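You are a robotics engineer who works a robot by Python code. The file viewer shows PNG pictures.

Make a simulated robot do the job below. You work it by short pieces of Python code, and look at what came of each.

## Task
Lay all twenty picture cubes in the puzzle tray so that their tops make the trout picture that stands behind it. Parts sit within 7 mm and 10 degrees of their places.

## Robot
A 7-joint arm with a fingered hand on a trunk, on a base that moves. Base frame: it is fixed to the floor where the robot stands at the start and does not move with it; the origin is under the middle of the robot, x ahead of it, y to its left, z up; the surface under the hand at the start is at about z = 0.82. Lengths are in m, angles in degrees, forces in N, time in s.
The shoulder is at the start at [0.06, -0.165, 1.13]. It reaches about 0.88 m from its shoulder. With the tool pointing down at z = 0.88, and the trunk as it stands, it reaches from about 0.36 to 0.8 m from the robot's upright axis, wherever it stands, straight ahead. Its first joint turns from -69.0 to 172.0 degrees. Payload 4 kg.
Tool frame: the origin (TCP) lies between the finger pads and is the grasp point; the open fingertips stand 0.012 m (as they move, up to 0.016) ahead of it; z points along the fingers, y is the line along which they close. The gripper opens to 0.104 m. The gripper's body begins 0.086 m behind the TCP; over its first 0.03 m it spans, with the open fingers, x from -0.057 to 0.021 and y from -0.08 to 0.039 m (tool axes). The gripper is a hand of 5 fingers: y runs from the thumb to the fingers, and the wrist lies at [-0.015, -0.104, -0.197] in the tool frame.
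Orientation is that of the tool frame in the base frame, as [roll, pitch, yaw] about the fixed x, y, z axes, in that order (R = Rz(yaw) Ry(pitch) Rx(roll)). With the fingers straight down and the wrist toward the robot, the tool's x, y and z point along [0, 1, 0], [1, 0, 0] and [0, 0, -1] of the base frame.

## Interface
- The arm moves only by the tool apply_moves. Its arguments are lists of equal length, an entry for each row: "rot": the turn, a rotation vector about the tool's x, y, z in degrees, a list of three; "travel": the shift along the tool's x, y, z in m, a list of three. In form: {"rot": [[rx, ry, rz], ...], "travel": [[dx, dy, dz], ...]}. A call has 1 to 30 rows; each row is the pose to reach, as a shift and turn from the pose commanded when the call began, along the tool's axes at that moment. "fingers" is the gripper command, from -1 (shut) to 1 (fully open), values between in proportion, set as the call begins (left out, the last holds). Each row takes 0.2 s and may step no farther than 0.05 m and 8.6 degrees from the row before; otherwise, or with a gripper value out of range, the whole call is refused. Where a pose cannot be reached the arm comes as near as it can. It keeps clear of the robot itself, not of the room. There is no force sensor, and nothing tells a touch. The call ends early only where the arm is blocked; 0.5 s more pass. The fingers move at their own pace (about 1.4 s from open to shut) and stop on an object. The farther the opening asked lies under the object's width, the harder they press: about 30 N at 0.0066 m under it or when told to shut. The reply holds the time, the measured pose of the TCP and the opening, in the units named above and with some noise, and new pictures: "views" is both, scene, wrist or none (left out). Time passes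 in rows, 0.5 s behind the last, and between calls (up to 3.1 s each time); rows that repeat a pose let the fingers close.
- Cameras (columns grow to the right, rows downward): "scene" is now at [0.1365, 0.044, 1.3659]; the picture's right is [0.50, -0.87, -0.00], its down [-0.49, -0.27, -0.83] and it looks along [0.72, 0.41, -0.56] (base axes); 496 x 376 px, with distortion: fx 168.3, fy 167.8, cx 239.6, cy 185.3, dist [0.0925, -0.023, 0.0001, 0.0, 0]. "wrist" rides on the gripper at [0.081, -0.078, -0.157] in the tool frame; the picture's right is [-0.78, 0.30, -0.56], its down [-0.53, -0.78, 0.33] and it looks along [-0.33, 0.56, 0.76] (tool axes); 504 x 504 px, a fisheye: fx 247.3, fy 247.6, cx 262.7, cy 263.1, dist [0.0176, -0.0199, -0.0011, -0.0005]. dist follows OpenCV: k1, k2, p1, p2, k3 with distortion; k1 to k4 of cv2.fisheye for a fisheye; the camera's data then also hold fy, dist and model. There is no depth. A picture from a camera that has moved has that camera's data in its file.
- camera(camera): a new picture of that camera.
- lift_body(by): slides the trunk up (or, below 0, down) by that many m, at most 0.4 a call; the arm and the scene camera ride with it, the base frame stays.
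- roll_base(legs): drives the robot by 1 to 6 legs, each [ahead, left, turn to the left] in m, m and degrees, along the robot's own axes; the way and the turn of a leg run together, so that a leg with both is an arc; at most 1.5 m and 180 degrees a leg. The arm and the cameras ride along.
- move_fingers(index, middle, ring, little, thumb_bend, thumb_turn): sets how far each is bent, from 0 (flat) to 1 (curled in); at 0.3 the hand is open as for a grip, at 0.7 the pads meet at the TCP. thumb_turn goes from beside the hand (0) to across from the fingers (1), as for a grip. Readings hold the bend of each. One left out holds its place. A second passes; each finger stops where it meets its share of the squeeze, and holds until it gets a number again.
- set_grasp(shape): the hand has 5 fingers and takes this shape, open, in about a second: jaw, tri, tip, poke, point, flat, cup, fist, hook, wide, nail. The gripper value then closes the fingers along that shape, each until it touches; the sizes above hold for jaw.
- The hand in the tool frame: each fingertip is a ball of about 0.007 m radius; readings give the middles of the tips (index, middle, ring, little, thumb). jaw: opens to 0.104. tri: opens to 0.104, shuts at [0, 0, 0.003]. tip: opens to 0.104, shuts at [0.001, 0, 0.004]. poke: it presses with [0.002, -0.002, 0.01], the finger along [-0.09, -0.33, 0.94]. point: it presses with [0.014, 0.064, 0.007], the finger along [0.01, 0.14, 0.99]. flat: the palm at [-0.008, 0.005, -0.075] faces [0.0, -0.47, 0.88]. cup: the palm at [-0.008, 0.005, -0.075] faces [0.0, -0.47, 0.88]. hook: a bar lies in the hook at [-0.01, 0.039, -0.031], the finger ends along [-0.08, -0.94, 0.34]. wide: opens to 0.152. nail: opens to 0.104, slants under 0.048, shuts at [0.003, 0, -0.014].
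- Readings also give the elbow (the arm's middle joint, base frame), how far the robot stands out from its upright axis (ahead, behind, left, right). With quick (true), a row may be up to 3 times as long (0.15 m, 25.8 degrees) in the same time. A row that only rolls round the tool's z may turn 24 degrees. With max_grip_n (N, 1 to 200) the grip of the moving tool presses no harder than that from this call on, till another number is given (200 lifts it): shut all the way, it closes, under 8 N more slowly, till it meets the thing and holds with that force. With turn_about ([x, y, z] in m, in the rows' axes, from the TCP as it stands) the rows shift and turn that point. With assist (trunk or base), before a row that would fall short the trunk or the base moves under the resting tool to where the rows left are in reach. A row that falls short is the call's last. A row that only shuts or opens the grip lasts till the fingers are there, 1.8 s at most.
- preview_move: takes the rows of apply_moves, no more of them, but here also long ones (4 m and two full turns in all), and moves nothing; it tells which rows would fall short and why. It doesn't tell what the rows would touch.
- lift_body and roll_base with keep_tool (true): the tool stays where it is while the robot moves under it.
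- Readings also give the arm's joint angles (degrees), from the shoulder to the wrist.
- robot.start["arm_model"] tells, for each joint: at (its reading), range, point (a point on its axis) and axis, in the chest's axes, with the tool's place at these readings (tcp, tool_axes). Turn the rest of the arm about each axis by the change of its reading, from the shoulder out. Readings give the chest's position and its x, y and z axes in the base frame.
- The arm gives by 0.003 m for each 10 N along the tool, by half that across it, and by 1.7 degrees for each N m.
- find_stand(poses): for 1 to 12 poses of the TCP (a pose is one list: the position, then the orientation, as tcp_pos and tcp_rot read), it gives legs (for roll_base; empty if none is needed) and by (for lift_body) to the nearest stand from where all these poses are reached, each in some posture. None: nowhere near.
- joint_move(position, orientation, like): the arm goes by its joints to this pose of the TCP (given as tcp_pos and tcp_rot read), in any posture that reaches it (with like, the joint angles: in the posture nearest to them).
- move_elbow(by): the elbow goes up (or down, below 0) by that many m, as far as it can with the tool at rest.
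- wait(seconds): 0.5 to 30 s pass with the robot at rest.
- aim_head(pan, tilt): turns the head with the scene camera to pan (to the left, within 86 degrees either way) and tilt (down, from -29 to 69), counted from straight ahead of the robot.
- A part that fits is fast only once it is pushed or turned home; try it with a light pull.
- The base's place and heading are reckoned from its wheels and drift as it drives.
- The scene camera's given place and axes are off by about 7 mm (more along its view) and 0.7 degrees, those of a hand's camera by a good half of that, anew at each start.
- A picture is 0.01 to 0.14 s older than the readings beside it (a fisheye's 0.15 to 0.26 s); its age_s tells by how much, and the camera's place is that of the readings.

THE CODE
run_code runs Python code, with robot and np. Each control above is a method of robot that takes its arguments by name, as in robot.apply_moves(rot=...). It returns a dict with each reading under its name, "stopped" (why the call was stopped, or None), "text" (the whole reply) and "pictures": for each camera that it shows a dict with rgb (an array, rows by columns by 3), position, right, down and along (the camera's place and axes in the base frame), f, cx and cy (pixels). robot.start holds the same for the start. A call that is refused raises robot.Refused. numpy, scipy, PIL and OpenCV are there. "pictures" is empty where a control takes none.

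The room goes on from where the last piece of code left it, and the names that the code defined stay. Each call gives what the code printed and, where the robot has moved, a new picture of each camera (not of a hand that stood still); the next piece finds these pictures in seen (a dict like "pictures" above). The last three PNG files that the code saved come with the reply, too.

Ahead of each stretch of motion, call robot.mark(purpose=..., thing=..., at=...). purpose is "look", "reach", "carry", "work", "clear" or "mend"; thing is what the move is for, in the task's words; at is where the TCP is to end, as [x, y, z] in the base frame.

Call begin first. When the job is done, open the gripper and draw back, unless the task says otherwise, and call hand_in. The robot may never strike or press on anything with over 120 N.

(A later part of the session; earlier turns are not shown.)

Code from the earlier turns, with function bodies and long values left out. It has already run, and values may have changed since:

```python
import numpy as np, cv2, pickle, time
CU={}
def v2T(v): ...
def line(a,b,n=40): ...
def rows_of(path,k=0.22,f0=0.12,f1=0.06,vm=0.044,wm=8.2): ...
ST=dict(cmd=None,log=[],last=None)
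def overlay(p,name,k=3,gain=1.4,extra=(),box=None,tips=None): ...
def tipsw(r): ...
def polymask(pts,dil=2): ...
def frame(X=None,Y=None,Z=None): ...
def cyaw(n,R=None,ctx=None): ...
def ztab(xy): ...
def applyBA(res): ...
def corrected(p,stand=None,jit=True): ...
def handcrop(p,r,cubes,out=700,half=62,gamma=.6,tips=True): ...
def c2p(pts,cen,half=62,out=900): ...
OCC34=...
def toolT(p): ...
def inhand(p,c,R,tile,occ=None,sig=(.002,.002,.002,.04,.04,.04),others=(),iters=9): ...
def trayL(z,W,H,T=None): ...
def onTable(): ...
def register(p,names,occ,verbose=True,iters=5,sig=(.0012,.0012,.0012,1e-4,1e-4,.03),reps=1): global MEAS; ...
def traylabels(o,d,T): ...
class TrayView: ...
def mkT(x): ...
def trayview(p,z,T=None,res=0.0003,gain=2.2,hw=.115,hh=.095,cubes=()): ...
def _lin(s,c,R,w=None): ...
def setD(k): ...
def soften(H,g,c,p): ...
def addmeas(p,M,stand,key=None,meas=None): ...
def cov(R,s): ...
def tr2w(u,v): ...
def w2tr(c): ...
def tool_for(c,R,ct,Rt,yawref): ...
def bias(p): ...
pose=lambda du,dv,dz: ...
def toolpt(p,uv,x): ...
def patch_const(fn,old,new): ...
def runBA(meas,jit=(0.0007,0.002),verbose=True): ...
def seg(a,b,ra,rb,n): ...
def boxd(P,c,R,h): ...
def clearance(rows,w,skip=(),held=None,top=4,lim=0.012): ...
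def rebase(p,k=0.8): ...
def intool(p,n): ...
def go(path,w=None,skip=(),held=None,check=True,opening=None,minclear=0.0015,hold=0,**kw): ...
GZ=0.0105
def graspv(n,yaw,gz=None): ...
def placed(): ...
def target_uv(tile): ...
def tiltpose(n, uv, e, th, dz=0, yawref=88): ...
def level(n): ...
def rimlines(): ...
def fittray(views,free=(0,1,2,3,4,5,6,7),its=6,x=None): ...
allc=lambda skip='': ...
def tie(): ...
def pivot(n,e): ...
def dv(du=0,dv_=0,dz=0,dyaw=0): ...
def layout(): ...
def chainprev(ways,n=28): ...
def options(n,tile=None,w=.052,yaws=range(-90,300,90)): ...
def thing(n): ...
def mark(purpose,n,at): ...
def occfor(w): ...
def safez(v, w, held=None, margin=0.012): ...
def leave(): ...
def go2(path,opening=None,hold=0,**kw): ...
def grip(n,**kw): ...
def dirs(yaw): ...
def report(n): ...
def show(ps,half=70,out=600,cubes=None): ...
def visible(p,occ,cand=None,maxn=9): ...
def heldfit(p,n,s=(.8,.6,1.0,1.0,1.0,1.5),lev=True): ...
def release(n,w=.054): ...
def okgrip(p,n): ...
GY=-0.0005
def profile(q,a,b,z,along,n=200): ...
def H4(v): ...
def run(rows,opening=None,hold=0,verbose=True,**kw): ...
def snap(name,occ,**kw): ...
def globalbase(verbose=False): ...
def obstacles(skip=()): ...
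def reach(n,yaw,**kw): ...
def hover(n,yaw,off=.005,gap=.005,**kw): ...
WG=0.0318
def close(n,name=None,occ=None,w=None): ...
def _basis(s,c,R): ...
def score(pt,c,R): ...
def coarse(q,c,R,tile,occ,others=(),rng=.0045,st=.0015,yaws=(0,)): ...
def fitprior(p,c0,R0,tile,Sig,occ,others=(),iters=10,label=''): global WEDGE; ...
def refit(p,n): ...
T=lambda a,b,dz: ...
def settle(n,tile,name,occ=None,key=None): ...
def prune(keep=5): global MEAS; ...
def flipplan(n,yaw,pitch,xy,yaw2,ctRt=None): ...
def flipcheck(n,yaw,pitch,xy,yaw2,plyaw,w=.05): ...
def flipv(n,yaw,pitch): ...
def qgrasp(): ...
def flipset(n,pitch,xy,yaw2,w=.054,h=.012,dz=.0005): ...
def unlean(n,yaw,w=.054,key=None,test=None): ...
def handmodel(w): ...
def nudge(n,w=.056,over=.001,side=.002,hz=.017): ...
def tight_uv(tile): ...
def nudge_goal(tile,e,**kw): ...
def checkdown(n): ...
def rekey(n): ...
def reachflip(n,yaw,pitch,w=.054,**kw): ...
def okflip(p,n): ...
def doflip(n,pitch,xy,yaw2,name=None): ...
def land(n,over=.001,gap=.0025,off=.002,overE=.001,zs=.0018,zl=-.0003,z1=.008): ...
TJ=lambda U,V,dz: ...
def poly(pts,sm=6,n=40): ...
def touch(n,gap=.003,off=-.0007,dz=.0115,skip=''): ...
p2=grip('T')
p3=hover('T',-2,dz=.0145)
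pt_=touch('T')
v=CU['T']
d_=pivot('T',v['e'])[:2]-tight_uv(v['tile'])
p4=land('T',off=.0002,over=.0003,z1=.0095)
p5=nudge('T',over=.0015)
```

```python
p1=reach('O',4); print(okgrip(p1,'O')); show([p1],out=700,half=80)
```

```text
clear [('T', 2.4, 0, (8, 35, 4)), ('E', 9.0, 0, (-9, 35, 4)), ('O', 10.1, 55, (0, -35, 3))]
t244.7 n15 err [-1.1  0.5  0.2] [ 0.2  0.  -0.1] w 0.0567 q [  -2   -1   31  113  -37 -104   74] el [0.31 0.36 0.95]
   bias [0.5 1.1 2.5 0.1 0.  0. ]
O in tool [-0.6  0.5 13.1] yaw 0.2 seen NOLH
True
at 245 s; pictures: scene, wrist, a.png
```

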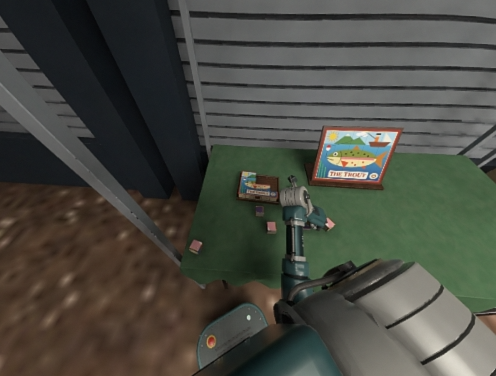

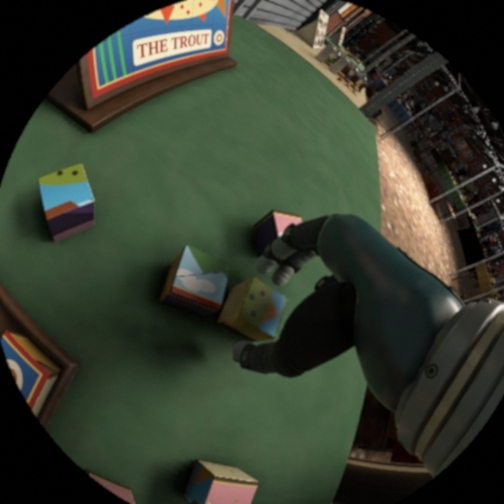

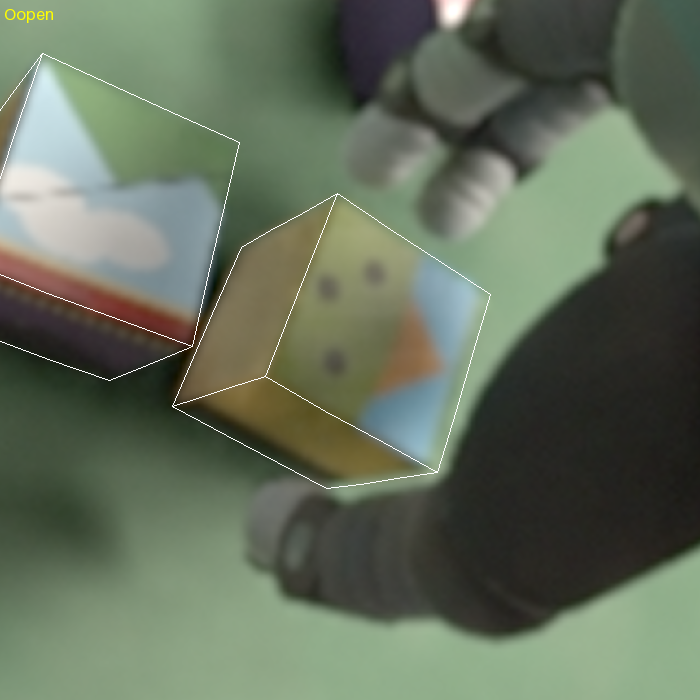

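```python
def grip2(n,g):
    r=run([g,g],opening=WG,max_grip_n=12); v=CU[n]; v['held']=True; ST['w']=.034
    p=snap(n+'closed',OCC34,verbose=False)
    P_,R_=toolT(p); ct=R_.T@(v['c']-P_); ct[1]=GY; c0=P_+R_@ct; c0[2]=v['c'][2]
    f=fitprior(p,c0,v['R'],v['tile'],cov(np.eye(3),(2,2,.3,1,1,4)),p['occ'],label=n+' closed'); v.update(c=f['c'],R=f['R'],ct=f['ct'],Rt=f['Rt']); p['fit']=f
    print('   tips',np.round(np.array(r['fingertips'])[[0,1,4]]*1e3,1).tolist()); return p
g=ST['cmd']+[0,0,-.0022,0,0,0]; p2=grip2('O',g); assert abs(CU['O']['ct'][2]-GZ)<.004 and ST['last']['gripper_width']<.036
p3=hover('O',178); print(list(p3['M'])); layout(); show([p2,p3],out=700,half=90)
```

```text
t245.6 n2 err [-1.8 -2.1 -0.8] [ 0.1 -0.  -0.1] w 0.0343 q [  -3   -1   31  113  -37 -104   74] el [0.31 0.36 0.95]
   bias [ 0.4 -0.4 -2.4 -0.1 -0.  -0.1]
O closed [0.6405 0.252  0.8371] tool mm [-1.3  0.1  8. ] free turn [ 1.1 -0.3 -0.4] rms 3.5 depth -3.6
   tips [[8.6, 22.6, 4.2], [-8.6, 24.3, 3.6], [-0.2, -25.8, 2.8]]
clear [('cube-Q', 5.0, 58, ''), ('cube-A', 5.6, 59, ''), ('cube-E', 9.2, 58, ''), ('cube-T', 11.1, 58, '')]
t252.2 n29 err [-1.  -1.1  0.8] [ 0.1 -0.1 -0. ] w 0.0307 q [ 25  44 -10  48 112 -76 -96] el [0.53 0.22 1.08]
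   bias [-0.7  0.2 -0.8 -0.1 -0.1 -0.2]
O [0.837  0.4329 0.8602] tool mm [-1.2 -0.6  8.6] free turn [ 0.9  2.  -0.7] rms 4.1 depth -3.1
   flat place - target mm [ 4.1  4.3 10.2]
['R', 'S', 'A', 'E']
   J  0.3  2.1 -0.6 | T  0.8  2.2 -2.5 |                  |                  |                 
   B  0.1  0.3 -0.4 | E  3.1 -0.5 -0.6 |                  |                  |                 
   M  0.1  1.0 -0.5 | C  0.4  0.4 -0.3 | Q  0.8  0.4 -0.3 | A  1.1 -0.2 -0.2 |                 
   D -0.0 -0.0 -0.3 | I  0.3 -0.0 -0.1 | F  0.4 -0.2 -0.0 | S  0.4 -0.2 -0.2 | R  0.5 -0.5 -0.0
at 252 s; pictures: scene, wrist, a.png
```

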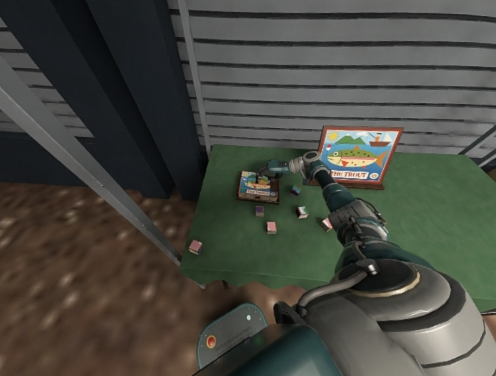

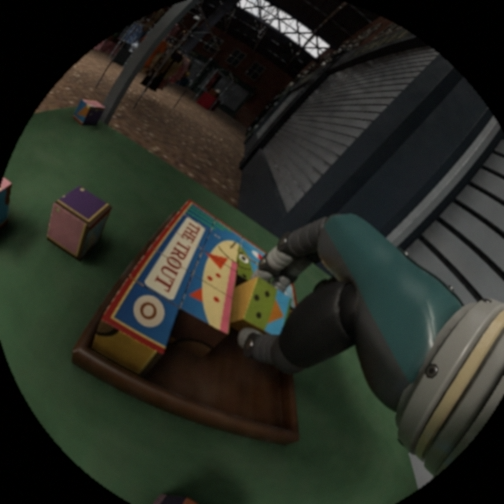

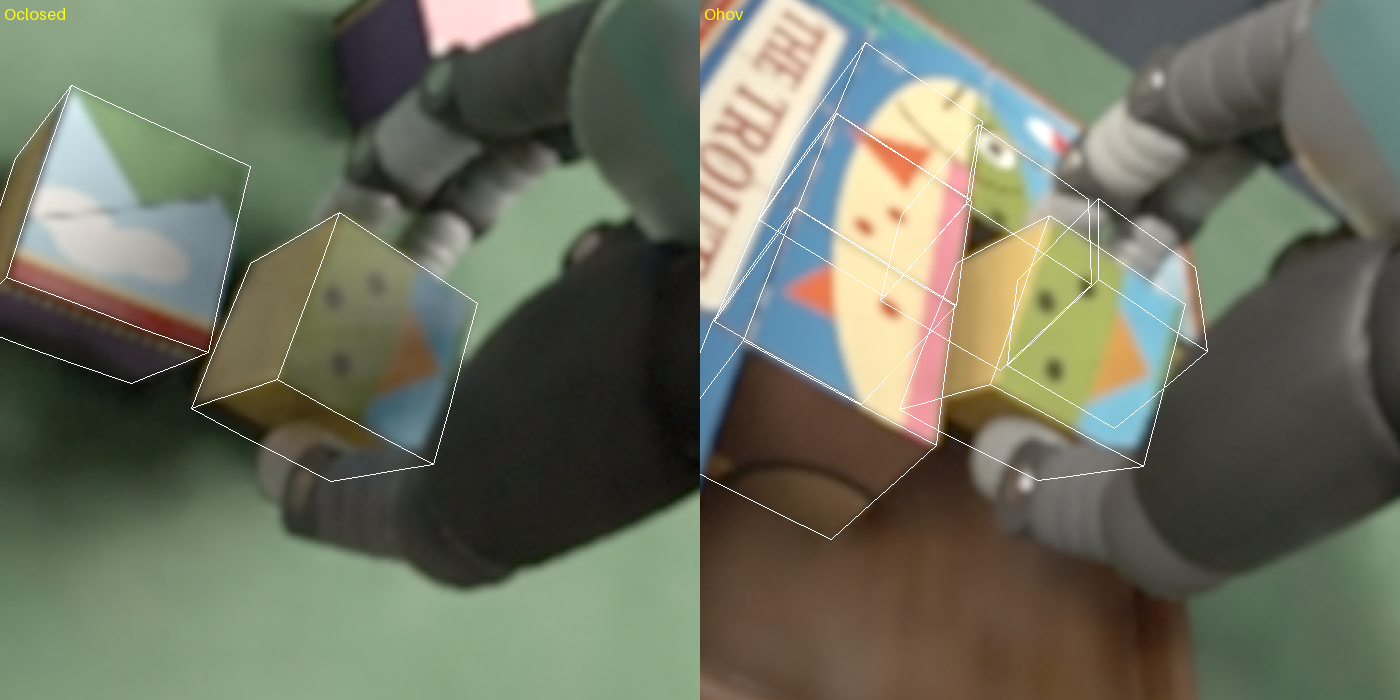

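```python
p4=land('O'); assert checkdown('O'); rekey('E'); CU['E']['c']=CU['E']['c']+dv(-.0025,0)[:3]; p5=nudge('O',over=.0018); show([p4,p5],out=700,half=90); options('L')
```

```text
t253.7 n5 err [-1.5 -1.7  1.3] [-0.1  0.2  0.2] w 0.0316 q [ 24  44  -9  48 112 -75 -97] el [0.52 0.22 1.07]
   bias [ 0.8 -0.8  0.5 -0.   0.2  0.1]
O [0.8327 0.4333 0.8499] tool mm [-1.1 -1.3  8.6] free turn [-1.6  0.7 -0. ] rms 4.1 depth -2.6
   flat place - target mm [ 3.9 -0.1 -0.2]
nudge [ 3.2 27.3  4.3] [('E', 4.6, 0, (-9, 35, 4)), ('A', 7.4, 8, (0, -41, -30)), ('floor', 8.0, 0, (0, -35, 3)), ('Q', 8.1, 0, (8, 35, 4))]
t256.8 n8 err [-0.7  0.2  0.4] [ 0.1 -0.1  0.1] w 0.0569 q [ 26  43 -12  50 112 -72 -95] el [0.53 0.23 1.07]
   bias [-0.2 -0.7 -0.3  0.1  0.   0.1] rms 2.5 vis 0.39 seen RSAG
   J  0.3  2.1 -0.6 | T  0.8  2.3 -2.5 |                  |                  |                 
   B  0.1  0.3 -0.4 | E  0.6 -0.5 -0.6 | O  1.0 -0.1 -0.3 |                  |                 
   M  0.1  1.0 -0.5 | C  0.4  0.4 -0.3 | Q  0.8  0.4 -0.2 | A  1.0 -0.2 -0.1 |                 
   D -0.0 -0.0 -0.3 | I  0.3 -0.0 -0.1 | F  0.4 -0.2 -0.0 | S  0.4 -0.2 -0.2 | R  0.6 -0.4  0.0
L pick 153 place -2 tilt 28 [] | every row is in reach
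L pick 243 place 88 tilt 28 [] | every row is in reach
L pick -27 place 178 tilt 28 [] | every row is in reach
L pick 63 place 268 tilt 28 [] | would fall short: row 24, 25, 26, 27, 28 (row 24: the arm is stretched; short by 0.007 m and 9.0 degrees; no clear posture reaches the last pose from here; it does with the base 0.2 m ahead and 0.0 to the left and the trunk moved by -0.15; with assist the robo
at 257 s; pictures: scene, wrist, a.png
```

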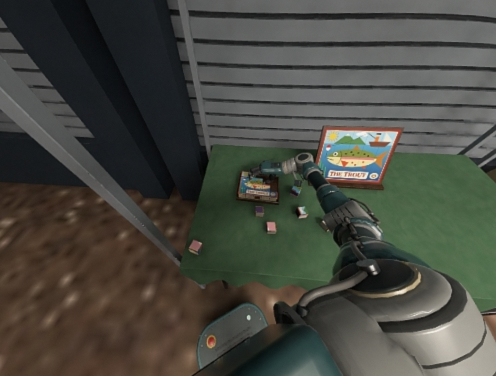

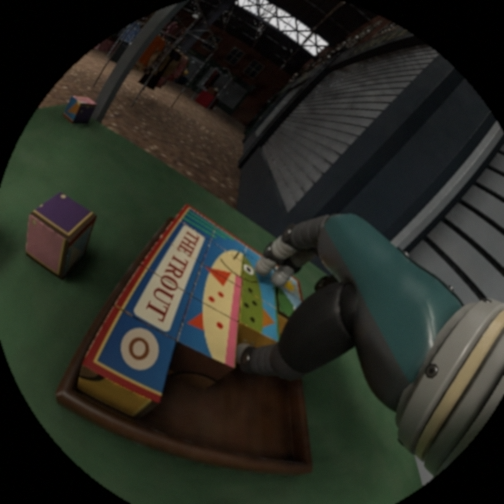

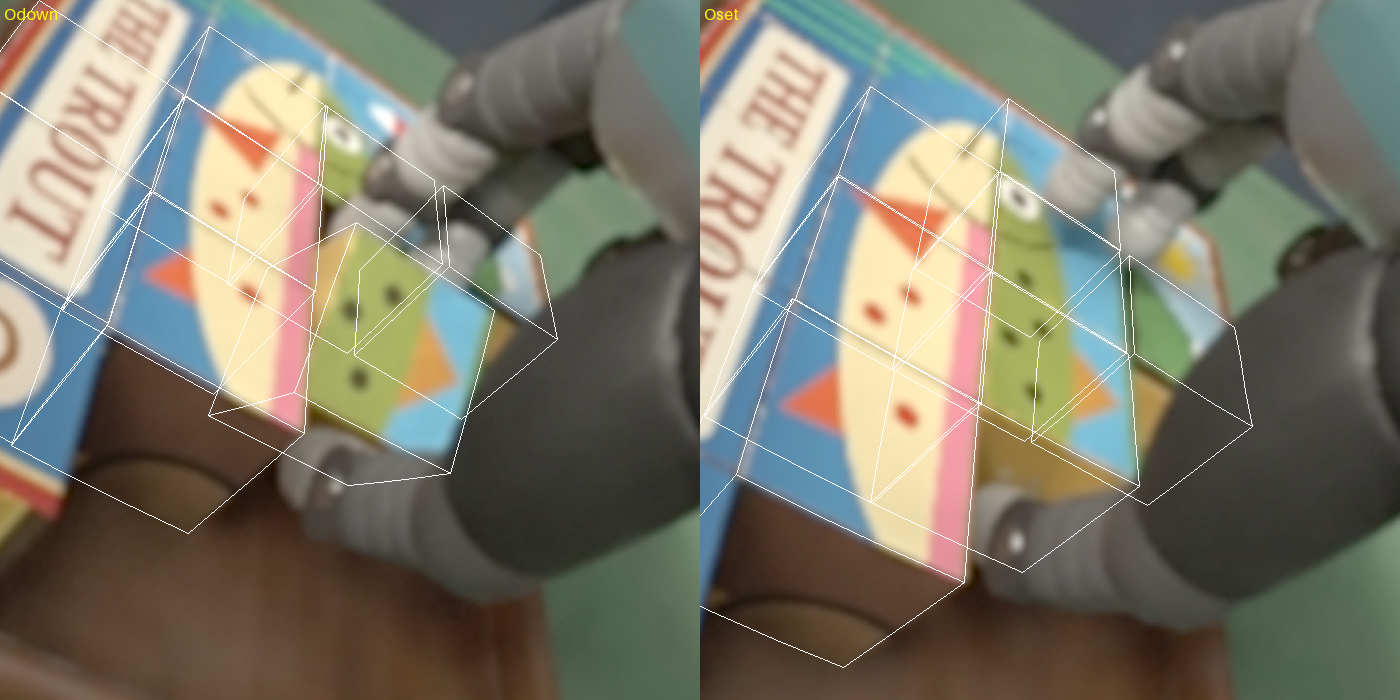

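```python
p1=reach('L',153); print(okgrip(p1,'L')); show([p1],out=700,half=80)
```

```text
clear [('O', 0.6, 0, (0, -35, 3)), ('L', 10.1, 55, (0, -35, 3)), ('A', 11.6, 0, (0, -40, -13))]
Traceback (most recent call last):
  File "code111", line 2, in <module>
    p1=reach('L',153); print(okgrip(p1,'L')); show([p1],out=700,half=80)
  File "code55", line 7, in reach
    def reach(n,yaw,**kw): globalbase(); return _reach0(n,yaw,**kw)
                                                ~~~~~~~^^^^^^^^^^^^
  File "code44", line 21, in reach
    if any(c[1]<1.5 for c in cl): raise RuntimeError('too close')
                                  ^^^^^^^^^^^^^^^^^^^^^^^^^^^^^^^
RuntimeError: too close
at 257 s; pictures: none, as the robot has not moved
```

```python
ST['back']=np.array([.007,.002]); p1=reach('L',153); print(okgrip(p1,'L')); show([p1],out=700,half=80)
```

```text
clear [('O', 3.6, 0, (0, -35, 3)), ('L', 10.1, 55, (0, -35, 3)), ('A', 11.6, 0, (0, -40, -13))]
t259.7 n12 err [-0.9 -0.2  0.1] [0.1 0.1 0.1] w 0.0555 q [ -2  65  -8  72 102 -51 -62] el [0.47 0.11 1.14]
   bias [-0.  -0.1 -0.1  0.   0.1 -0. ]
L in tool [ 0.1 -0.4 10.5] yaw 0.0 seen NLRAO
True
at 260 s; pictures: scene, wrist, a.png
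```

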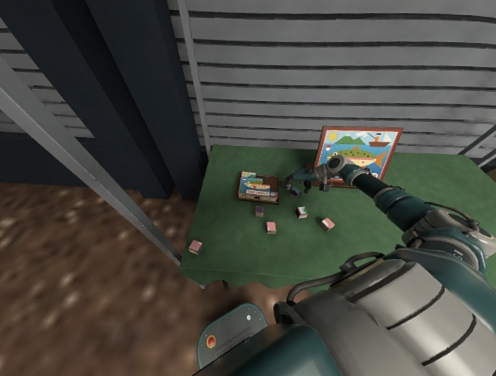

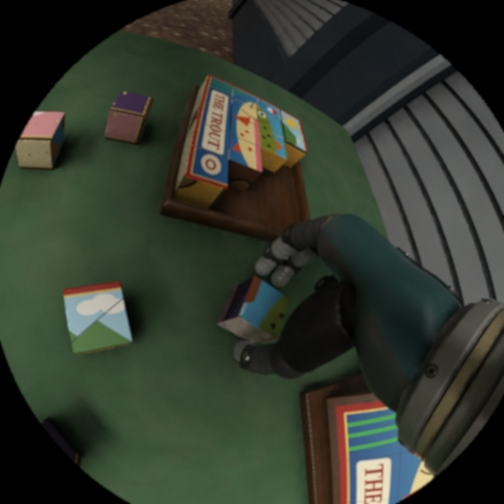

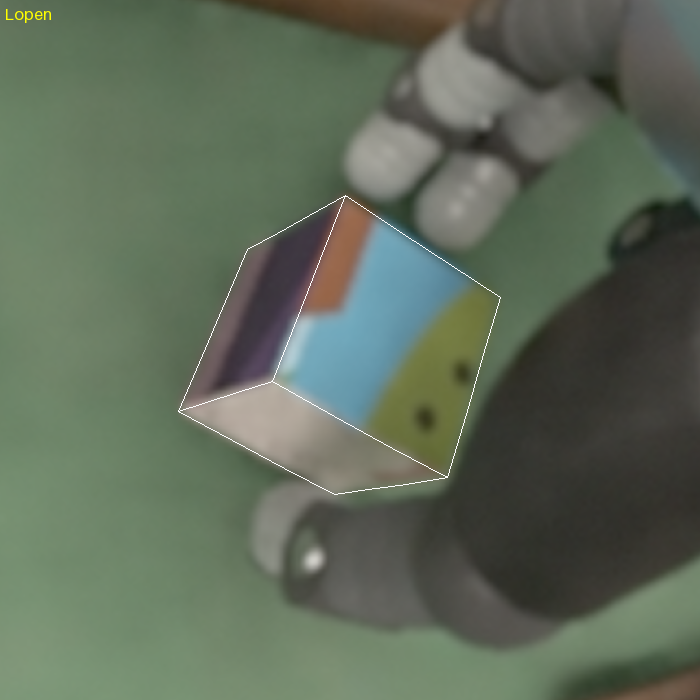

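```python
p2=grip('L'); assert abs(CU['L']['ct'][2]-GZ)<.004 and ST['last']['gripper_width']<.036
p3=hover('L',-2); print(list(p3['M'])); layout(); show([p2,p3],out=700,half=90)
```

```text
t261.2 n1 err [-0.4  0.4  0.2] [0.1 0.  0.1] w 0.0326 q [ -2  65  -8  72 102 -51 -62] el [0.47 0.11 1.14]
   bias [ 0.5  0.5 -0.4  0.   0.1  0.1]
L closed [0.8091 0.2746 0.8371] tool mm [-0.5  1.2 10.1] free turn [-0.1 -2.1  0.6] rms 2.4 depth 0.2
   tips [[7.8, 22.9, 3.7], [-9.3, 22.2, 2.8], [-0.2, -23.2, 4.0]]
clear [('cube-A', 5.0, 54, ''), ('cube-O', 9.1, 58, ''), ('cube-Q', 10.0, 58, '')]
t266.9 n26 err [-0.9  0.3  0.5] [0.1 0.1 0.1] w 0.0306 q [  28   40  -13   75   33 -102  120] el [0.53 0.25 1.07]
   bias [0.8 1.4 0.2 0.1 0.  0.1]
L [0.8366 0.4017 0.8617] tool mm [-0.5  0.  11.5] free turn [ 1.1 -1.2 -1.2] rms 1.9 depth -1.2
   flat place - target mm [ 2.   6.  11.6]
['O', 'T', 'E', 'Q', 'J', 'B']
   J  0.4  2.1 -0.6 | T  0.4  2.4 -1.3 |                  |                  |                 
   B  0.2  0.4 -0.4 | E -0.0  0.2  0.1 | O  0.4  0.1  0.1 |                  |                 
   M  0.1  1.0 -0.5 | C  0.4  0.4 -0.3 | Q  0.7  0.4 -0.2 | A  0.9 -0.2  0.0 |                 
   D -0.0 -0.0 -0.3 | I  0.3  0.0 -0.1 | F  0.4 -0.2 -0.0 | S  0.3 -0.2 -0.1 | R  0.5 -0.4  0.1
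at 267 s; pictures: scene, wrist, a.png
```

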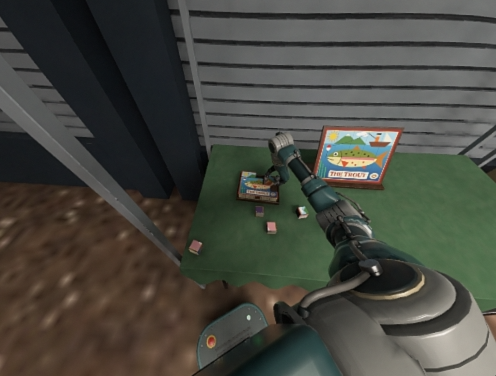

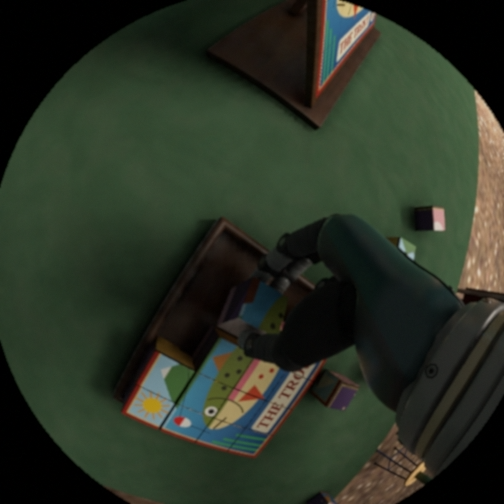

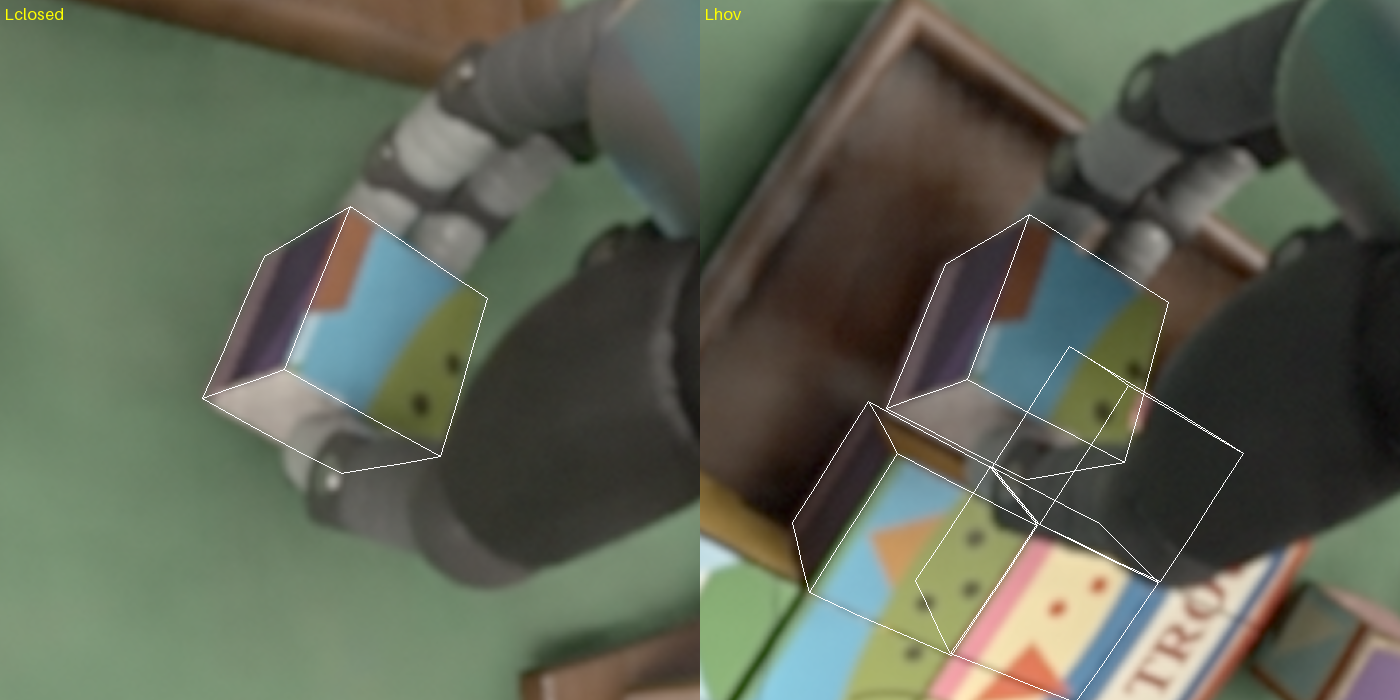

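```python
p4=land('L'); assert checkdown('L'); p5=nudge('L',over=.0015); show([p4,p5],out=700,half=90); options('N')
```

```text
t268.6 n6 err [-1.3 -0.7  0.2] [0.  0.  0.2] w 0.0303 q [  26   39  -12   76   33 -102  122] el [0.53 0.25 1.06]
   bias [-0.1 -0.5  0.7 -0.1 -0.2  0.1]
L [0.8303 0.4016 0.8504] tool mm [-0.1 -0.4 11.9] free turn [ 1.  -0.6  0.9] rms 1.9 depth -1.0
   flat place - target mm [ 2.4 -0.7  0.3]
nudge [ 3.1 24.6  2.2] [('A', 5.1, 13, (-9, 35, 4)), ('O', 6.9, 0, (0, -35, 3)), ('floor', 8.5, 0, (8, 35, 4)), ('rim', 8.8, 0, (9, 36, -1))]
t271.8 n8 err [-1.6 -1.9 -0.2] [ 0.   0.2 -0. ] w 0.0561 q [  29   37  -14   74   32 -103  123] el [0.54 0.26 1.06]
   bias [-0.  -0.9 -0.4 -0.1  0.1 -0. ] rms 1.7 vis 0.87 seen TOEJBCL
   J  0.4  2.1 -0.7 | T  0.3  2.4 -1.1 |                  |                  |                 
   B  0.2  0.5 -0.4 | E -0.1  0.2  0.1 | O  0.2  0.2 -0.0 | L  0.5  0.2  1.1 |                 
   M  0.1  1.0 -0.5 | C  0.4  0.3 -0.1 | Q  0.7  0.4 -0.3 | A  0.9 -0.2  0.0 |                 
   D -0.0 -0.0 -0.3 | I  0.3  0.0 -0.1 | F  0.4 -0.2 -0.0 | S  0.3 -0.2 -0.1 | R  0.5 -0.4  0.1
N pick 104 place -2 tilt 28 [] | every row is in reach
N pick 194 place 88 tilt 28 [] | every row is in reach
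N pick 284 place 178 tilt 28 [] | every row is in reach
N pick 14 place 268 tilt 28 [] | would fall short: row 25, 26, 27, 28 (row 25: the arm is stretched; short by 0.015 m and 16.0 degrees; no clear posture reaches the last pose from here; it does with the base 0.141 m ahead and -0.141 to the left and the trunk moved by -0.15; with assist the ro
at 272 s; pictures: scene, wrist, a.png
```

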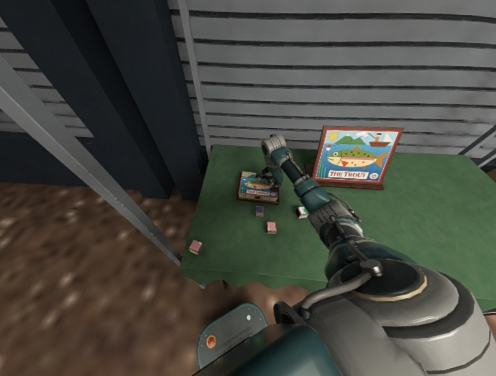

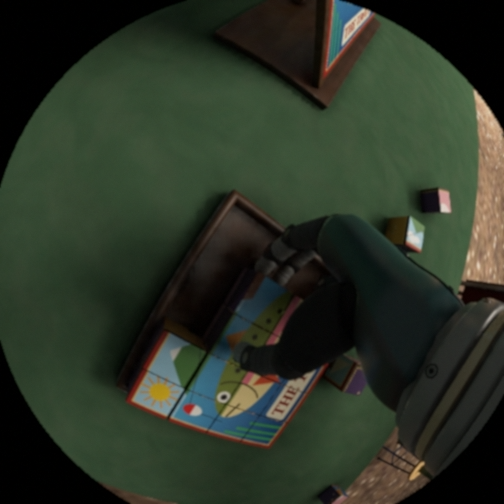

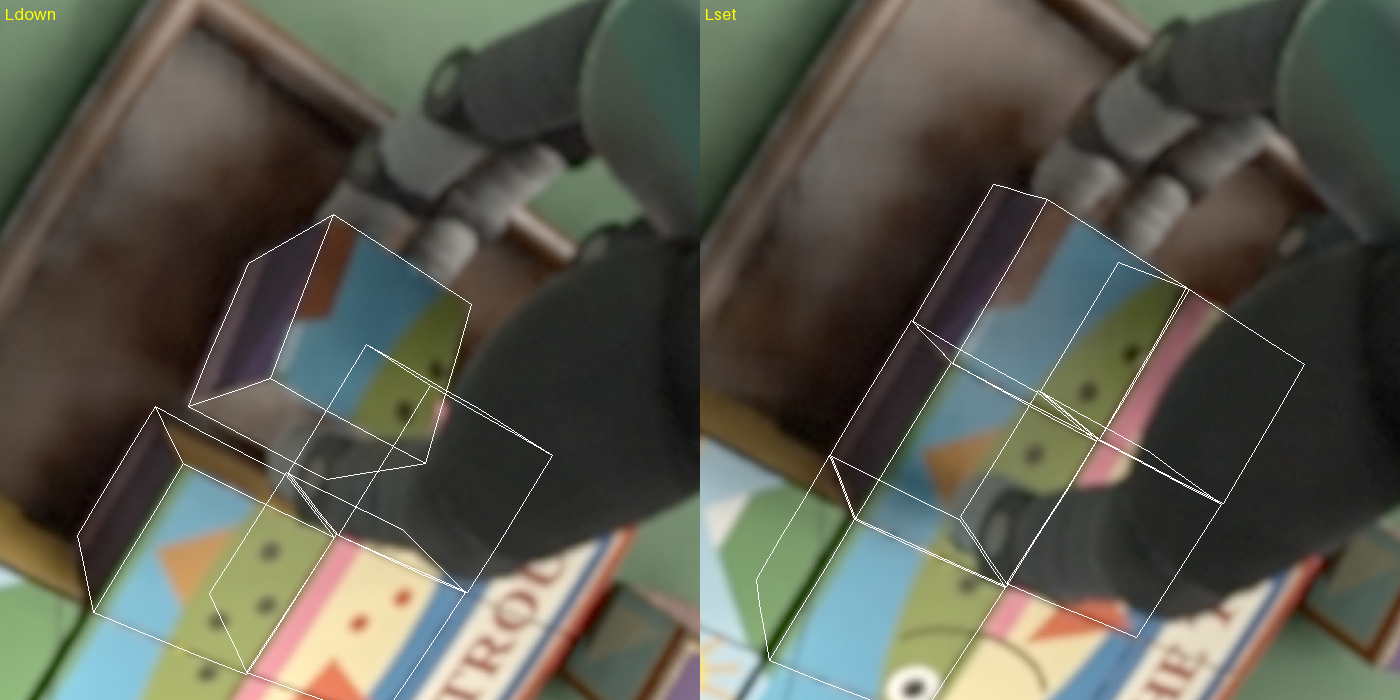

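```python
ST['back']=np.array([.0055,.002]); p1=reach('N',104); print(okgrip(p1,'N')); show([p1],out=700,half=80)
```

```text
clear [('L', 5.0, 0, (-9, 35, 4)), ('A', 9.4, 0, (-9, 35, 4)), ('N', 10.1, 55, (0, -35, 3))]
t277.2 n21 err [-0.3 -0.3 -0.6] [-0.2  0.1 -0.1] w 0.0562 q [-49  57  22 112  34 -39  38] el [0.35 0.05 1.16]
   bias [-0.8  0.6  0.8 -0.2  0.2 -0.2]
N in tool [-0.8  0.1 11.3] yaw -0.2 seen NRSFI
True
at 277 s; pictures: scene, wrist, a.png
```

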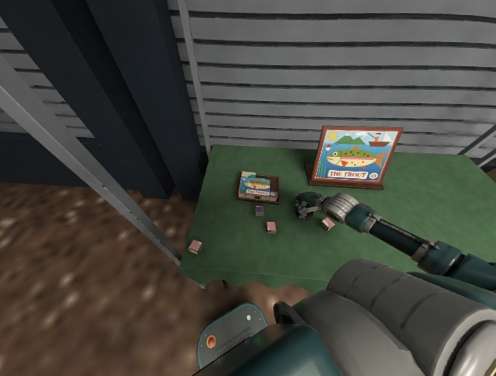

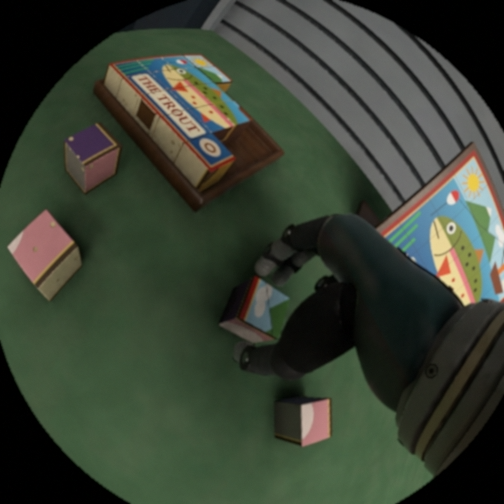

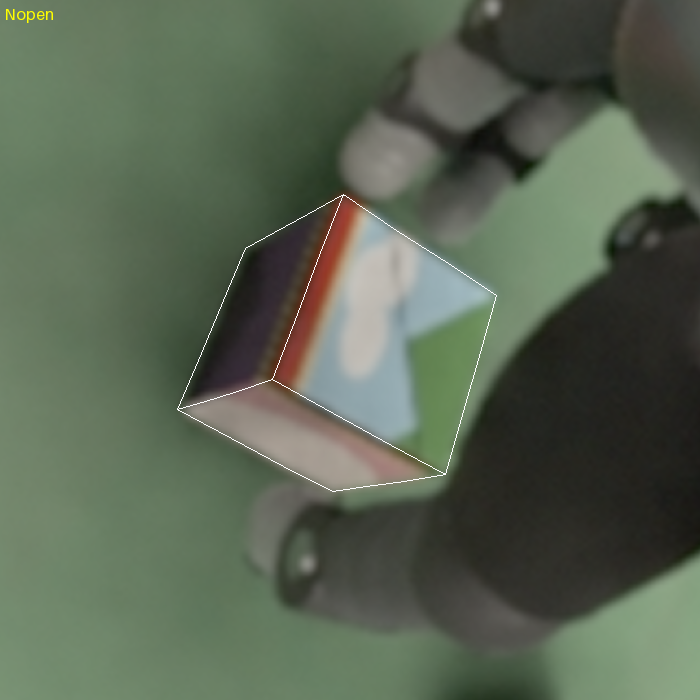

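```python
p2=grip('N'); assert abs(CU['N']['ct'][2]-GZ)<.004 and ST['last']['gripper_width']<.036
p3=hover('N',-2,dz=.0145); print(list(p3['M'])); show([p2,p3],out=700,half=90)
```

```text
t278.9 n1 err [ 0.3 -0.8 -1.3] [-0.1 -0.   0.1] w 0.0326 q [-49  57  22 112  34 -39  38] el [0.35 0.05 1.16]
   bias [ 0.2  0.1  0.1 -0.   0.1 -0. ]
N closed [0.6936 0.2607 0.8372] tool mm [-0.9  0.8 11.2] free turn [ 0.8  0.7 -0. ] rms 3.9 depth -5.2
   tips [[8.7, 21.8, 3.9], [-9.9, 21.4, 3.9], [0.1, -25.1, 3.1]]
clear [('cube-O', 5.0, 59, ''), ('cube-L', 5.1, 58, ''), ('L', 7.6, 59, (-9, 26, -1)), ('cube-T', 9.0, 59, '')]
t284.3 n21 err [-1.7 -0.8  0.3] [ 0.1 -0.1  0.1] w 0.0316 q [  37   30   -9   63   22 -102  114] el [0.56 0.31 1.07]
   bias [-0.3  0.6  0.   0.  -0.2  0.1]
N [0.8736 0.4344 0.8645] tool mm [-0.8  0.4 11.6] free turn [ 1.1  0.8 -0.4] rms 2.3 depth -2.2
   flat place - target mm [ 3.7  5.1 14.3]
['T', 'J', 'E', 'B', 'C']
at 284 s; pictures: scene, wrist, a.png
```

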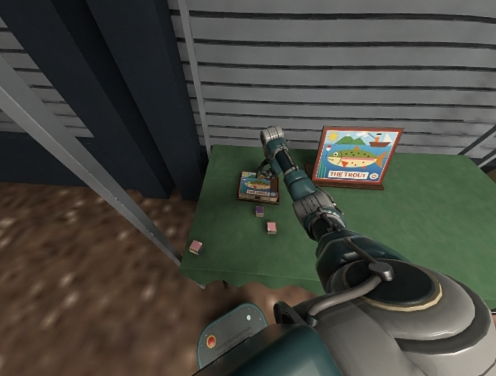

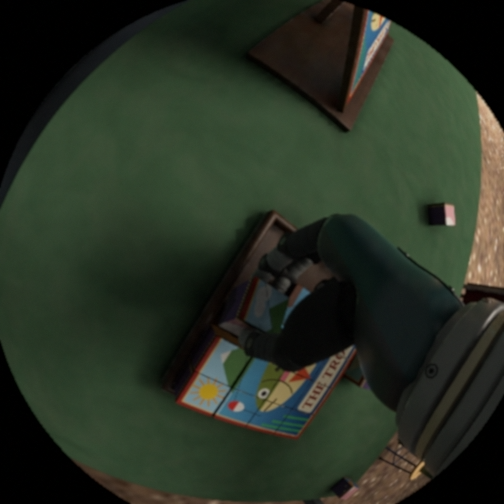

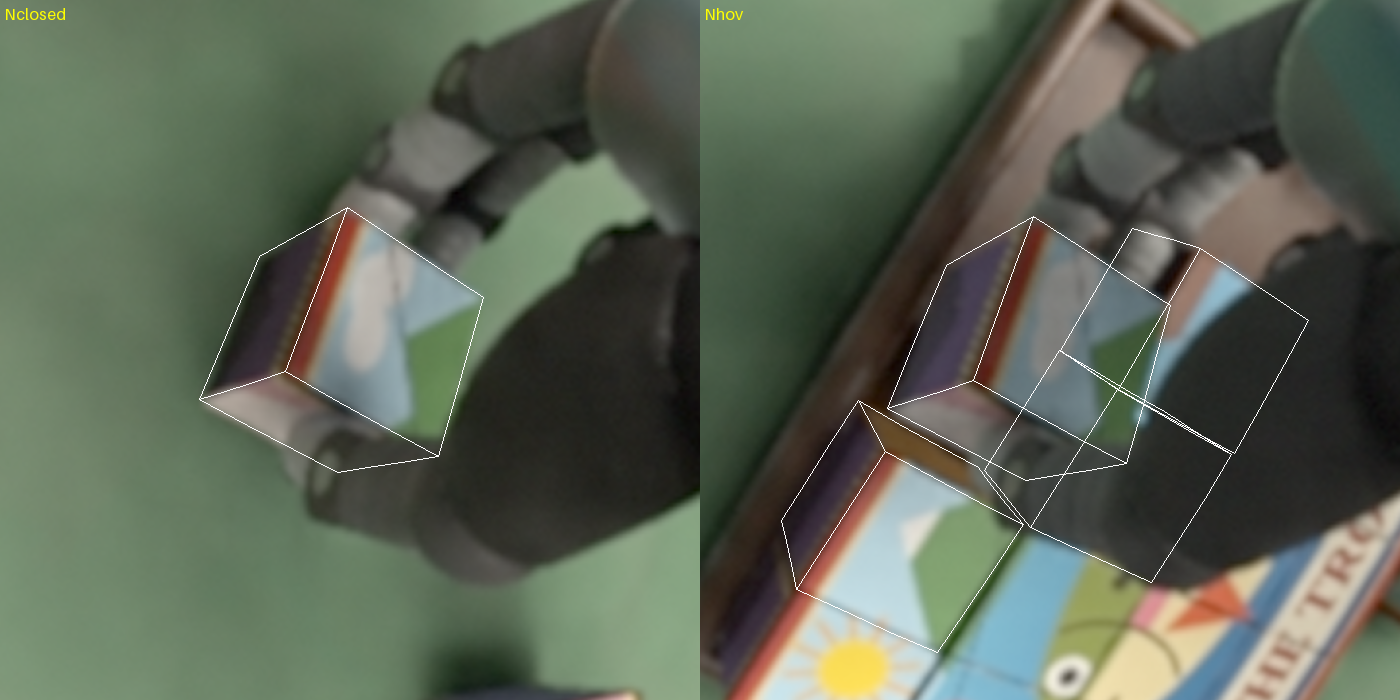

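```python
pt_=touch('N',off=-.0003); v=CU['N']; d_=pivot('N',v['e'])[:2]-tight_uv(v['tile']); print(d_*1e3)
assert -d_@v['sl']<.0012 and np.abs(pt_['fit']['dev']).max()<5
p4=land('N',off=.0004,over=-.0003,z1=.0095); print(checkdown('N'),clearance([ST['cmd']],.034),clearance([ST['cmd']],.056)); show([pt_,p4],out=700,half=90)
```

```text
t285.2 n2 err [-1.5 -0.6  0.7] [ 0.   0.2 -0.1] w 0.0324 q [  36   30   -9   63   22 -103  115] el [0.55 0.31 1.07]
   bias [ 0.3  0.9  0.1 -0.   0.2 -0. ]
N [0.8685 0.4367 0.8616] tool mm [-1.   0.1 11.9] free turn [-0.5  1.7  0.1] rms 2.0 depth 0.3
   flat place - target mm [ 1.7 -0.5 11.4]
   seen TJEB
[ 1.9529 -0.4744]
t286.9 n6 err [-1.4 -1.7  0.9] [0.2 0.1 0.2] w 0.0321 q [  36   31  -10   62   23 -101  115] el [0.56 0.31 1.06]
   bias [-1.4 -0.4  0.5  0.   0.1  0.2]
N [0.868  0.4356 0.8506] tool mm [-0.7 -0.2 11.9] free turn [ 0.4  0.9 -0.1] rms 2.1 depth -1.7
   flat place - target mm [ 2.8 -0.7  0.4]
True [('L', -0.1, 0, (-9, 31, -12)), ('T', 8.8, 0, (0, -25, 3)), ('rim', 11.1, 0, (8, 24, 4))] [('L', 0.8, 0, (-9, 37, -7)), ('T', 6.7, 0, (0, -35, 3)), ('floor', 7.6, 0, (8, 35, 4)), ('rim', 8.0, 0, (8, 35, 4))]
at 287 s; pictures: scene, wrist, a.png
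```

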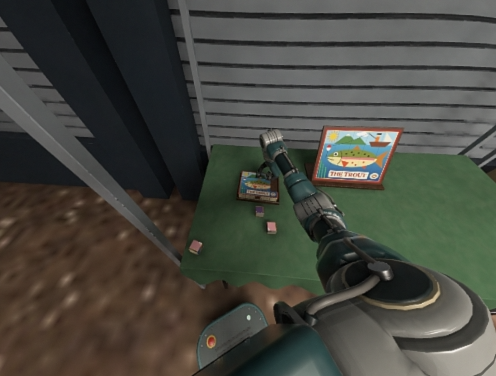

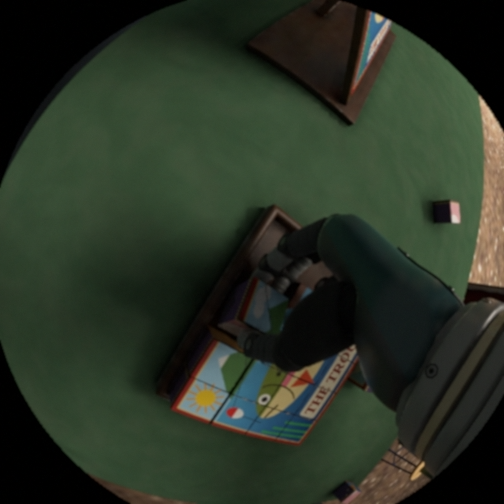

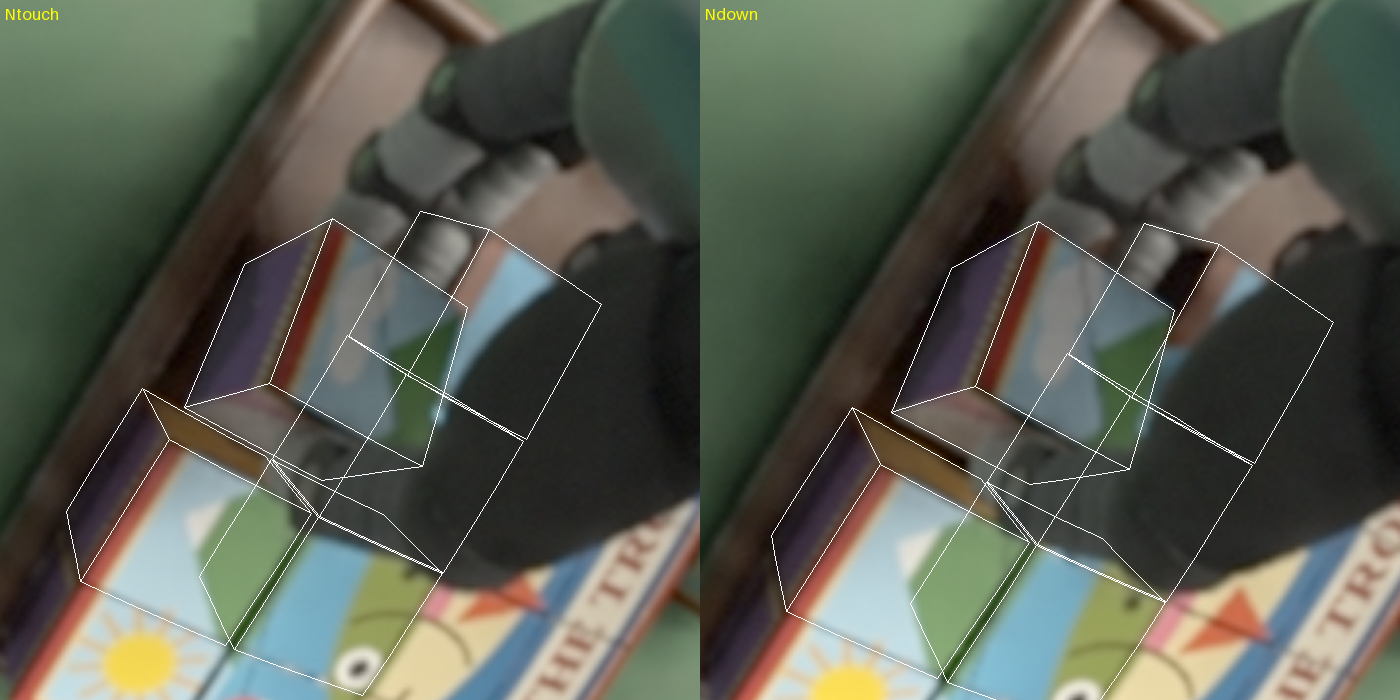

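```python
def nudge2(n,w=.056,over=.0015,side=.0025,hz=.017,pre=.0012,lim=.3):
    v=CU[n]; e=v['e']; g=nudge_goal(v['tile'],e,over=over,wopen=w,hz=hz)+dv(*(-v['sl']*side)); c0=ST['cmd']+dv(*(-v['sl']*pre)); mid=c0+(g-c0)*[.3,.3,.8,0,0,0]+dv(*(-v['sl']*(side-pre)*.6))
    path=np.r_[line(c0,mid),line(mid,g)]; cl=clearance(path[::4],w); print('nudge',np.round((g-c0)[:3]*1e3,1),cl)
    if any(c[1]<lim for c in cl): raise RuntimeError('too close')
    mark('work',n,g); r=run(np.r_[[c0]*3,rows_of(path,k=.07,f1=.04)],opening=w); ST['w']=w; ST['back']=-e*.0055-v['sl']*.002
    p=settle(n,v['tile'],n+'set'); rebase(p,.6); prune(); return p
p5=nudge2('N'); show([p5],out=800,half=100)
```

```text
nudge [ 2.4 24.8  2. ] [('L', 1.9, 1, (-9, 37, -7)), ('T', 6.7, 2, (0, -35, 3)), ('O', 6.7, 19, (-9, 35, 4)), ('rim', 6.9, 6, (8, 35, 4))]
t288.9 n8 err [-0.9 -1.7 -0.4] [-0.  0. -0.] w 0.0566 q [  38   28  -12   60   21 -101  116] el [0.56 0.33 1.07]
   bias [ 0.9 -1.7 -1.4 -0.1  0.   0.1] rms 2.1 vis 0.86 seen TJBN
   J  0.5  1.9 -0.9 | T  0.4  2.2 -1.1 | N  1.3  2.3  0.4 |                  |                 
   B  0.3  0.3 -0.4 | E -0.0  0.1  0.2 | O  0.3  0.1 -0.1 | L  0.6  0.0  1.1 |                 
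   M  0.1  1.0 -0.5 | C  0.3  0.1 -0.3 | Q  0.8  0.1 -0.4 | A  0.8 -0.2  0.1 |                 
   D -0.0 -0.0 -0.3 | I  0.3  0.0 -0.1 | F  0.3 -0.2 -0.1 | S  0.3 -0.3 -0.1 | R  0.4 -0.4  0.0
at 289 s; pictures: scene, wrist, a.png
```

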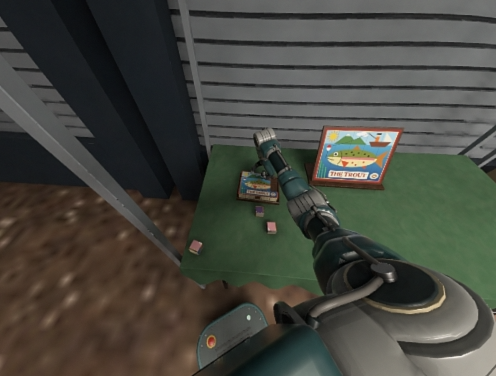

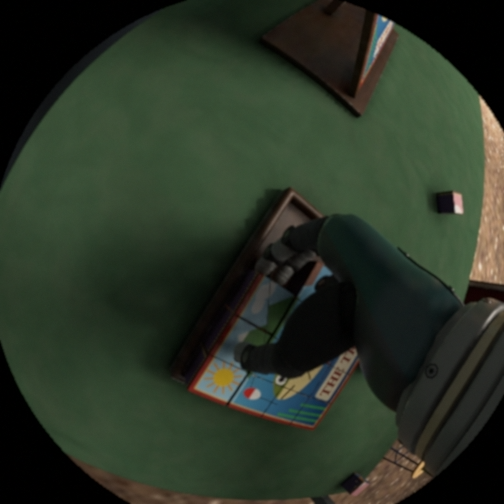

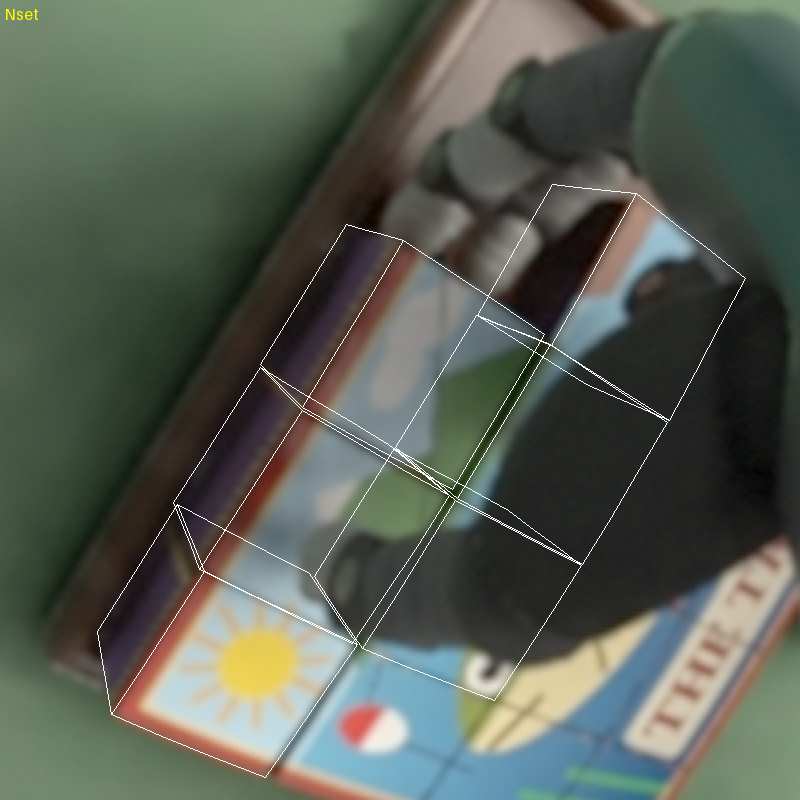

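```python
for n in 'PKHG': print(n,np.round(CU[n]['c'],4),cyaw(n),np.round(CU[n]['R'],2).tolist(),thing(n))
```

```text
P [0.6458 0.1682 0.8371] 35.6987704501699 [[0.0, 0.81, 0.58], [0.0, 0.58, -0.81], [-1.0, 0.0, 0.0]] picture cube fisherman (row 1, column 4)
K [0.5047 0.6788 0.8374] -16.058390498727835 [[0.0, 0.96, -0.28], [0.0, -0.28, -0.96], [-1.0, 0.0, 0.0]] picture cube lower tail (row 3, column 5)
H [0.6073 0.3944 0.8372] 4.530642331715541 [[0.0, -0.08, 1.0], [0.0, 1.0, 0.08], [-1.0, 0.0, 0.0]] picture cube upper tail (row 2, column 5)
G [0.6799 0.4437 0.8372] 1.8247747948036597 [[-0.03, 0.0, 1.0], [1.0, 0.0, 0.03], [0.0, 1.0, 0.0]] picture cube sail (row 1, column 5)
at 289 s; pictures: none, as the robot has not moved
```

```python
for xy,y2 in [((.70,.26),110),((.72,.26),95),((.68,.22),120),((.76,.27),100)]:
    flipcheck('P',126,-45,np.array(xy),y2,88,w=.054)
g=flipv('P',126,-45); print(clearance([g],.054,lim=.2,top=8))
```

```text
P [  0.651   0.163   0.845 180.    -45.    125.699] 
 pick [('table', 9.1, 7, (-9, 34, 4)), ('P', 9.2, 5, (0, -34, 3))] 
 set [('table', 9.3, 0, (8, 34, 4))]
 place [  0.884   0.413   0.859 208.      0.     87.55 ] every row is in reach
P [  0.651   0.163   0.845 180.    -45.    125.699] 
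 pick [('table', 9.1, 7, (-9, 34, 4)), ('P', 9.2, 5, (0, -34, 3))] 
 set [('table', 9.3, 0, (8, 34, 4))]
 place [  0.884   0.413   0.859 208.      0.     87.55 ] every row is in reach
P [  0.651   0.163   0.845 180.    -45.    125.699] 
 pick [('table', 9.1, 7, (-9, 34, 4)), ('P', 9.2, 5, (0, -34, 3))] 
 set [('table', 9.3, 0, (8, 34, 4))]
 place [  0.884   0.413   0.859 208.      0.     87.55 ] every row is in reach
P [  0.651   0.163   0.845 180.    -45.    125.699] 
 pick [('table', 9.1, 7, (-9, 34, 4)), ('P', 9.2, 5, (0, -34, 3))] 
 set [('table', 9.3, 0, (8, 34, 4))]
 place [  0.884   0.413   0.859 208.      0.     87.55 ] every row is in reach
[('table', 9.1, 0, (-9, 34, 4)), ('P', 9.2, 0, (0, -34, 3)), ('picture', 116.6, 0, (-36, 10, -95)), ('rim', 166.6, 0, (8, 34, 4)), ('floor', 177.3, 0, (8, 34, 4)), ('R', 179.3, 0, (8, 34, 4)), ('H', 186.6, 0, (8, 34, 4))]
at 289 s; pictures: scene, wrist
```

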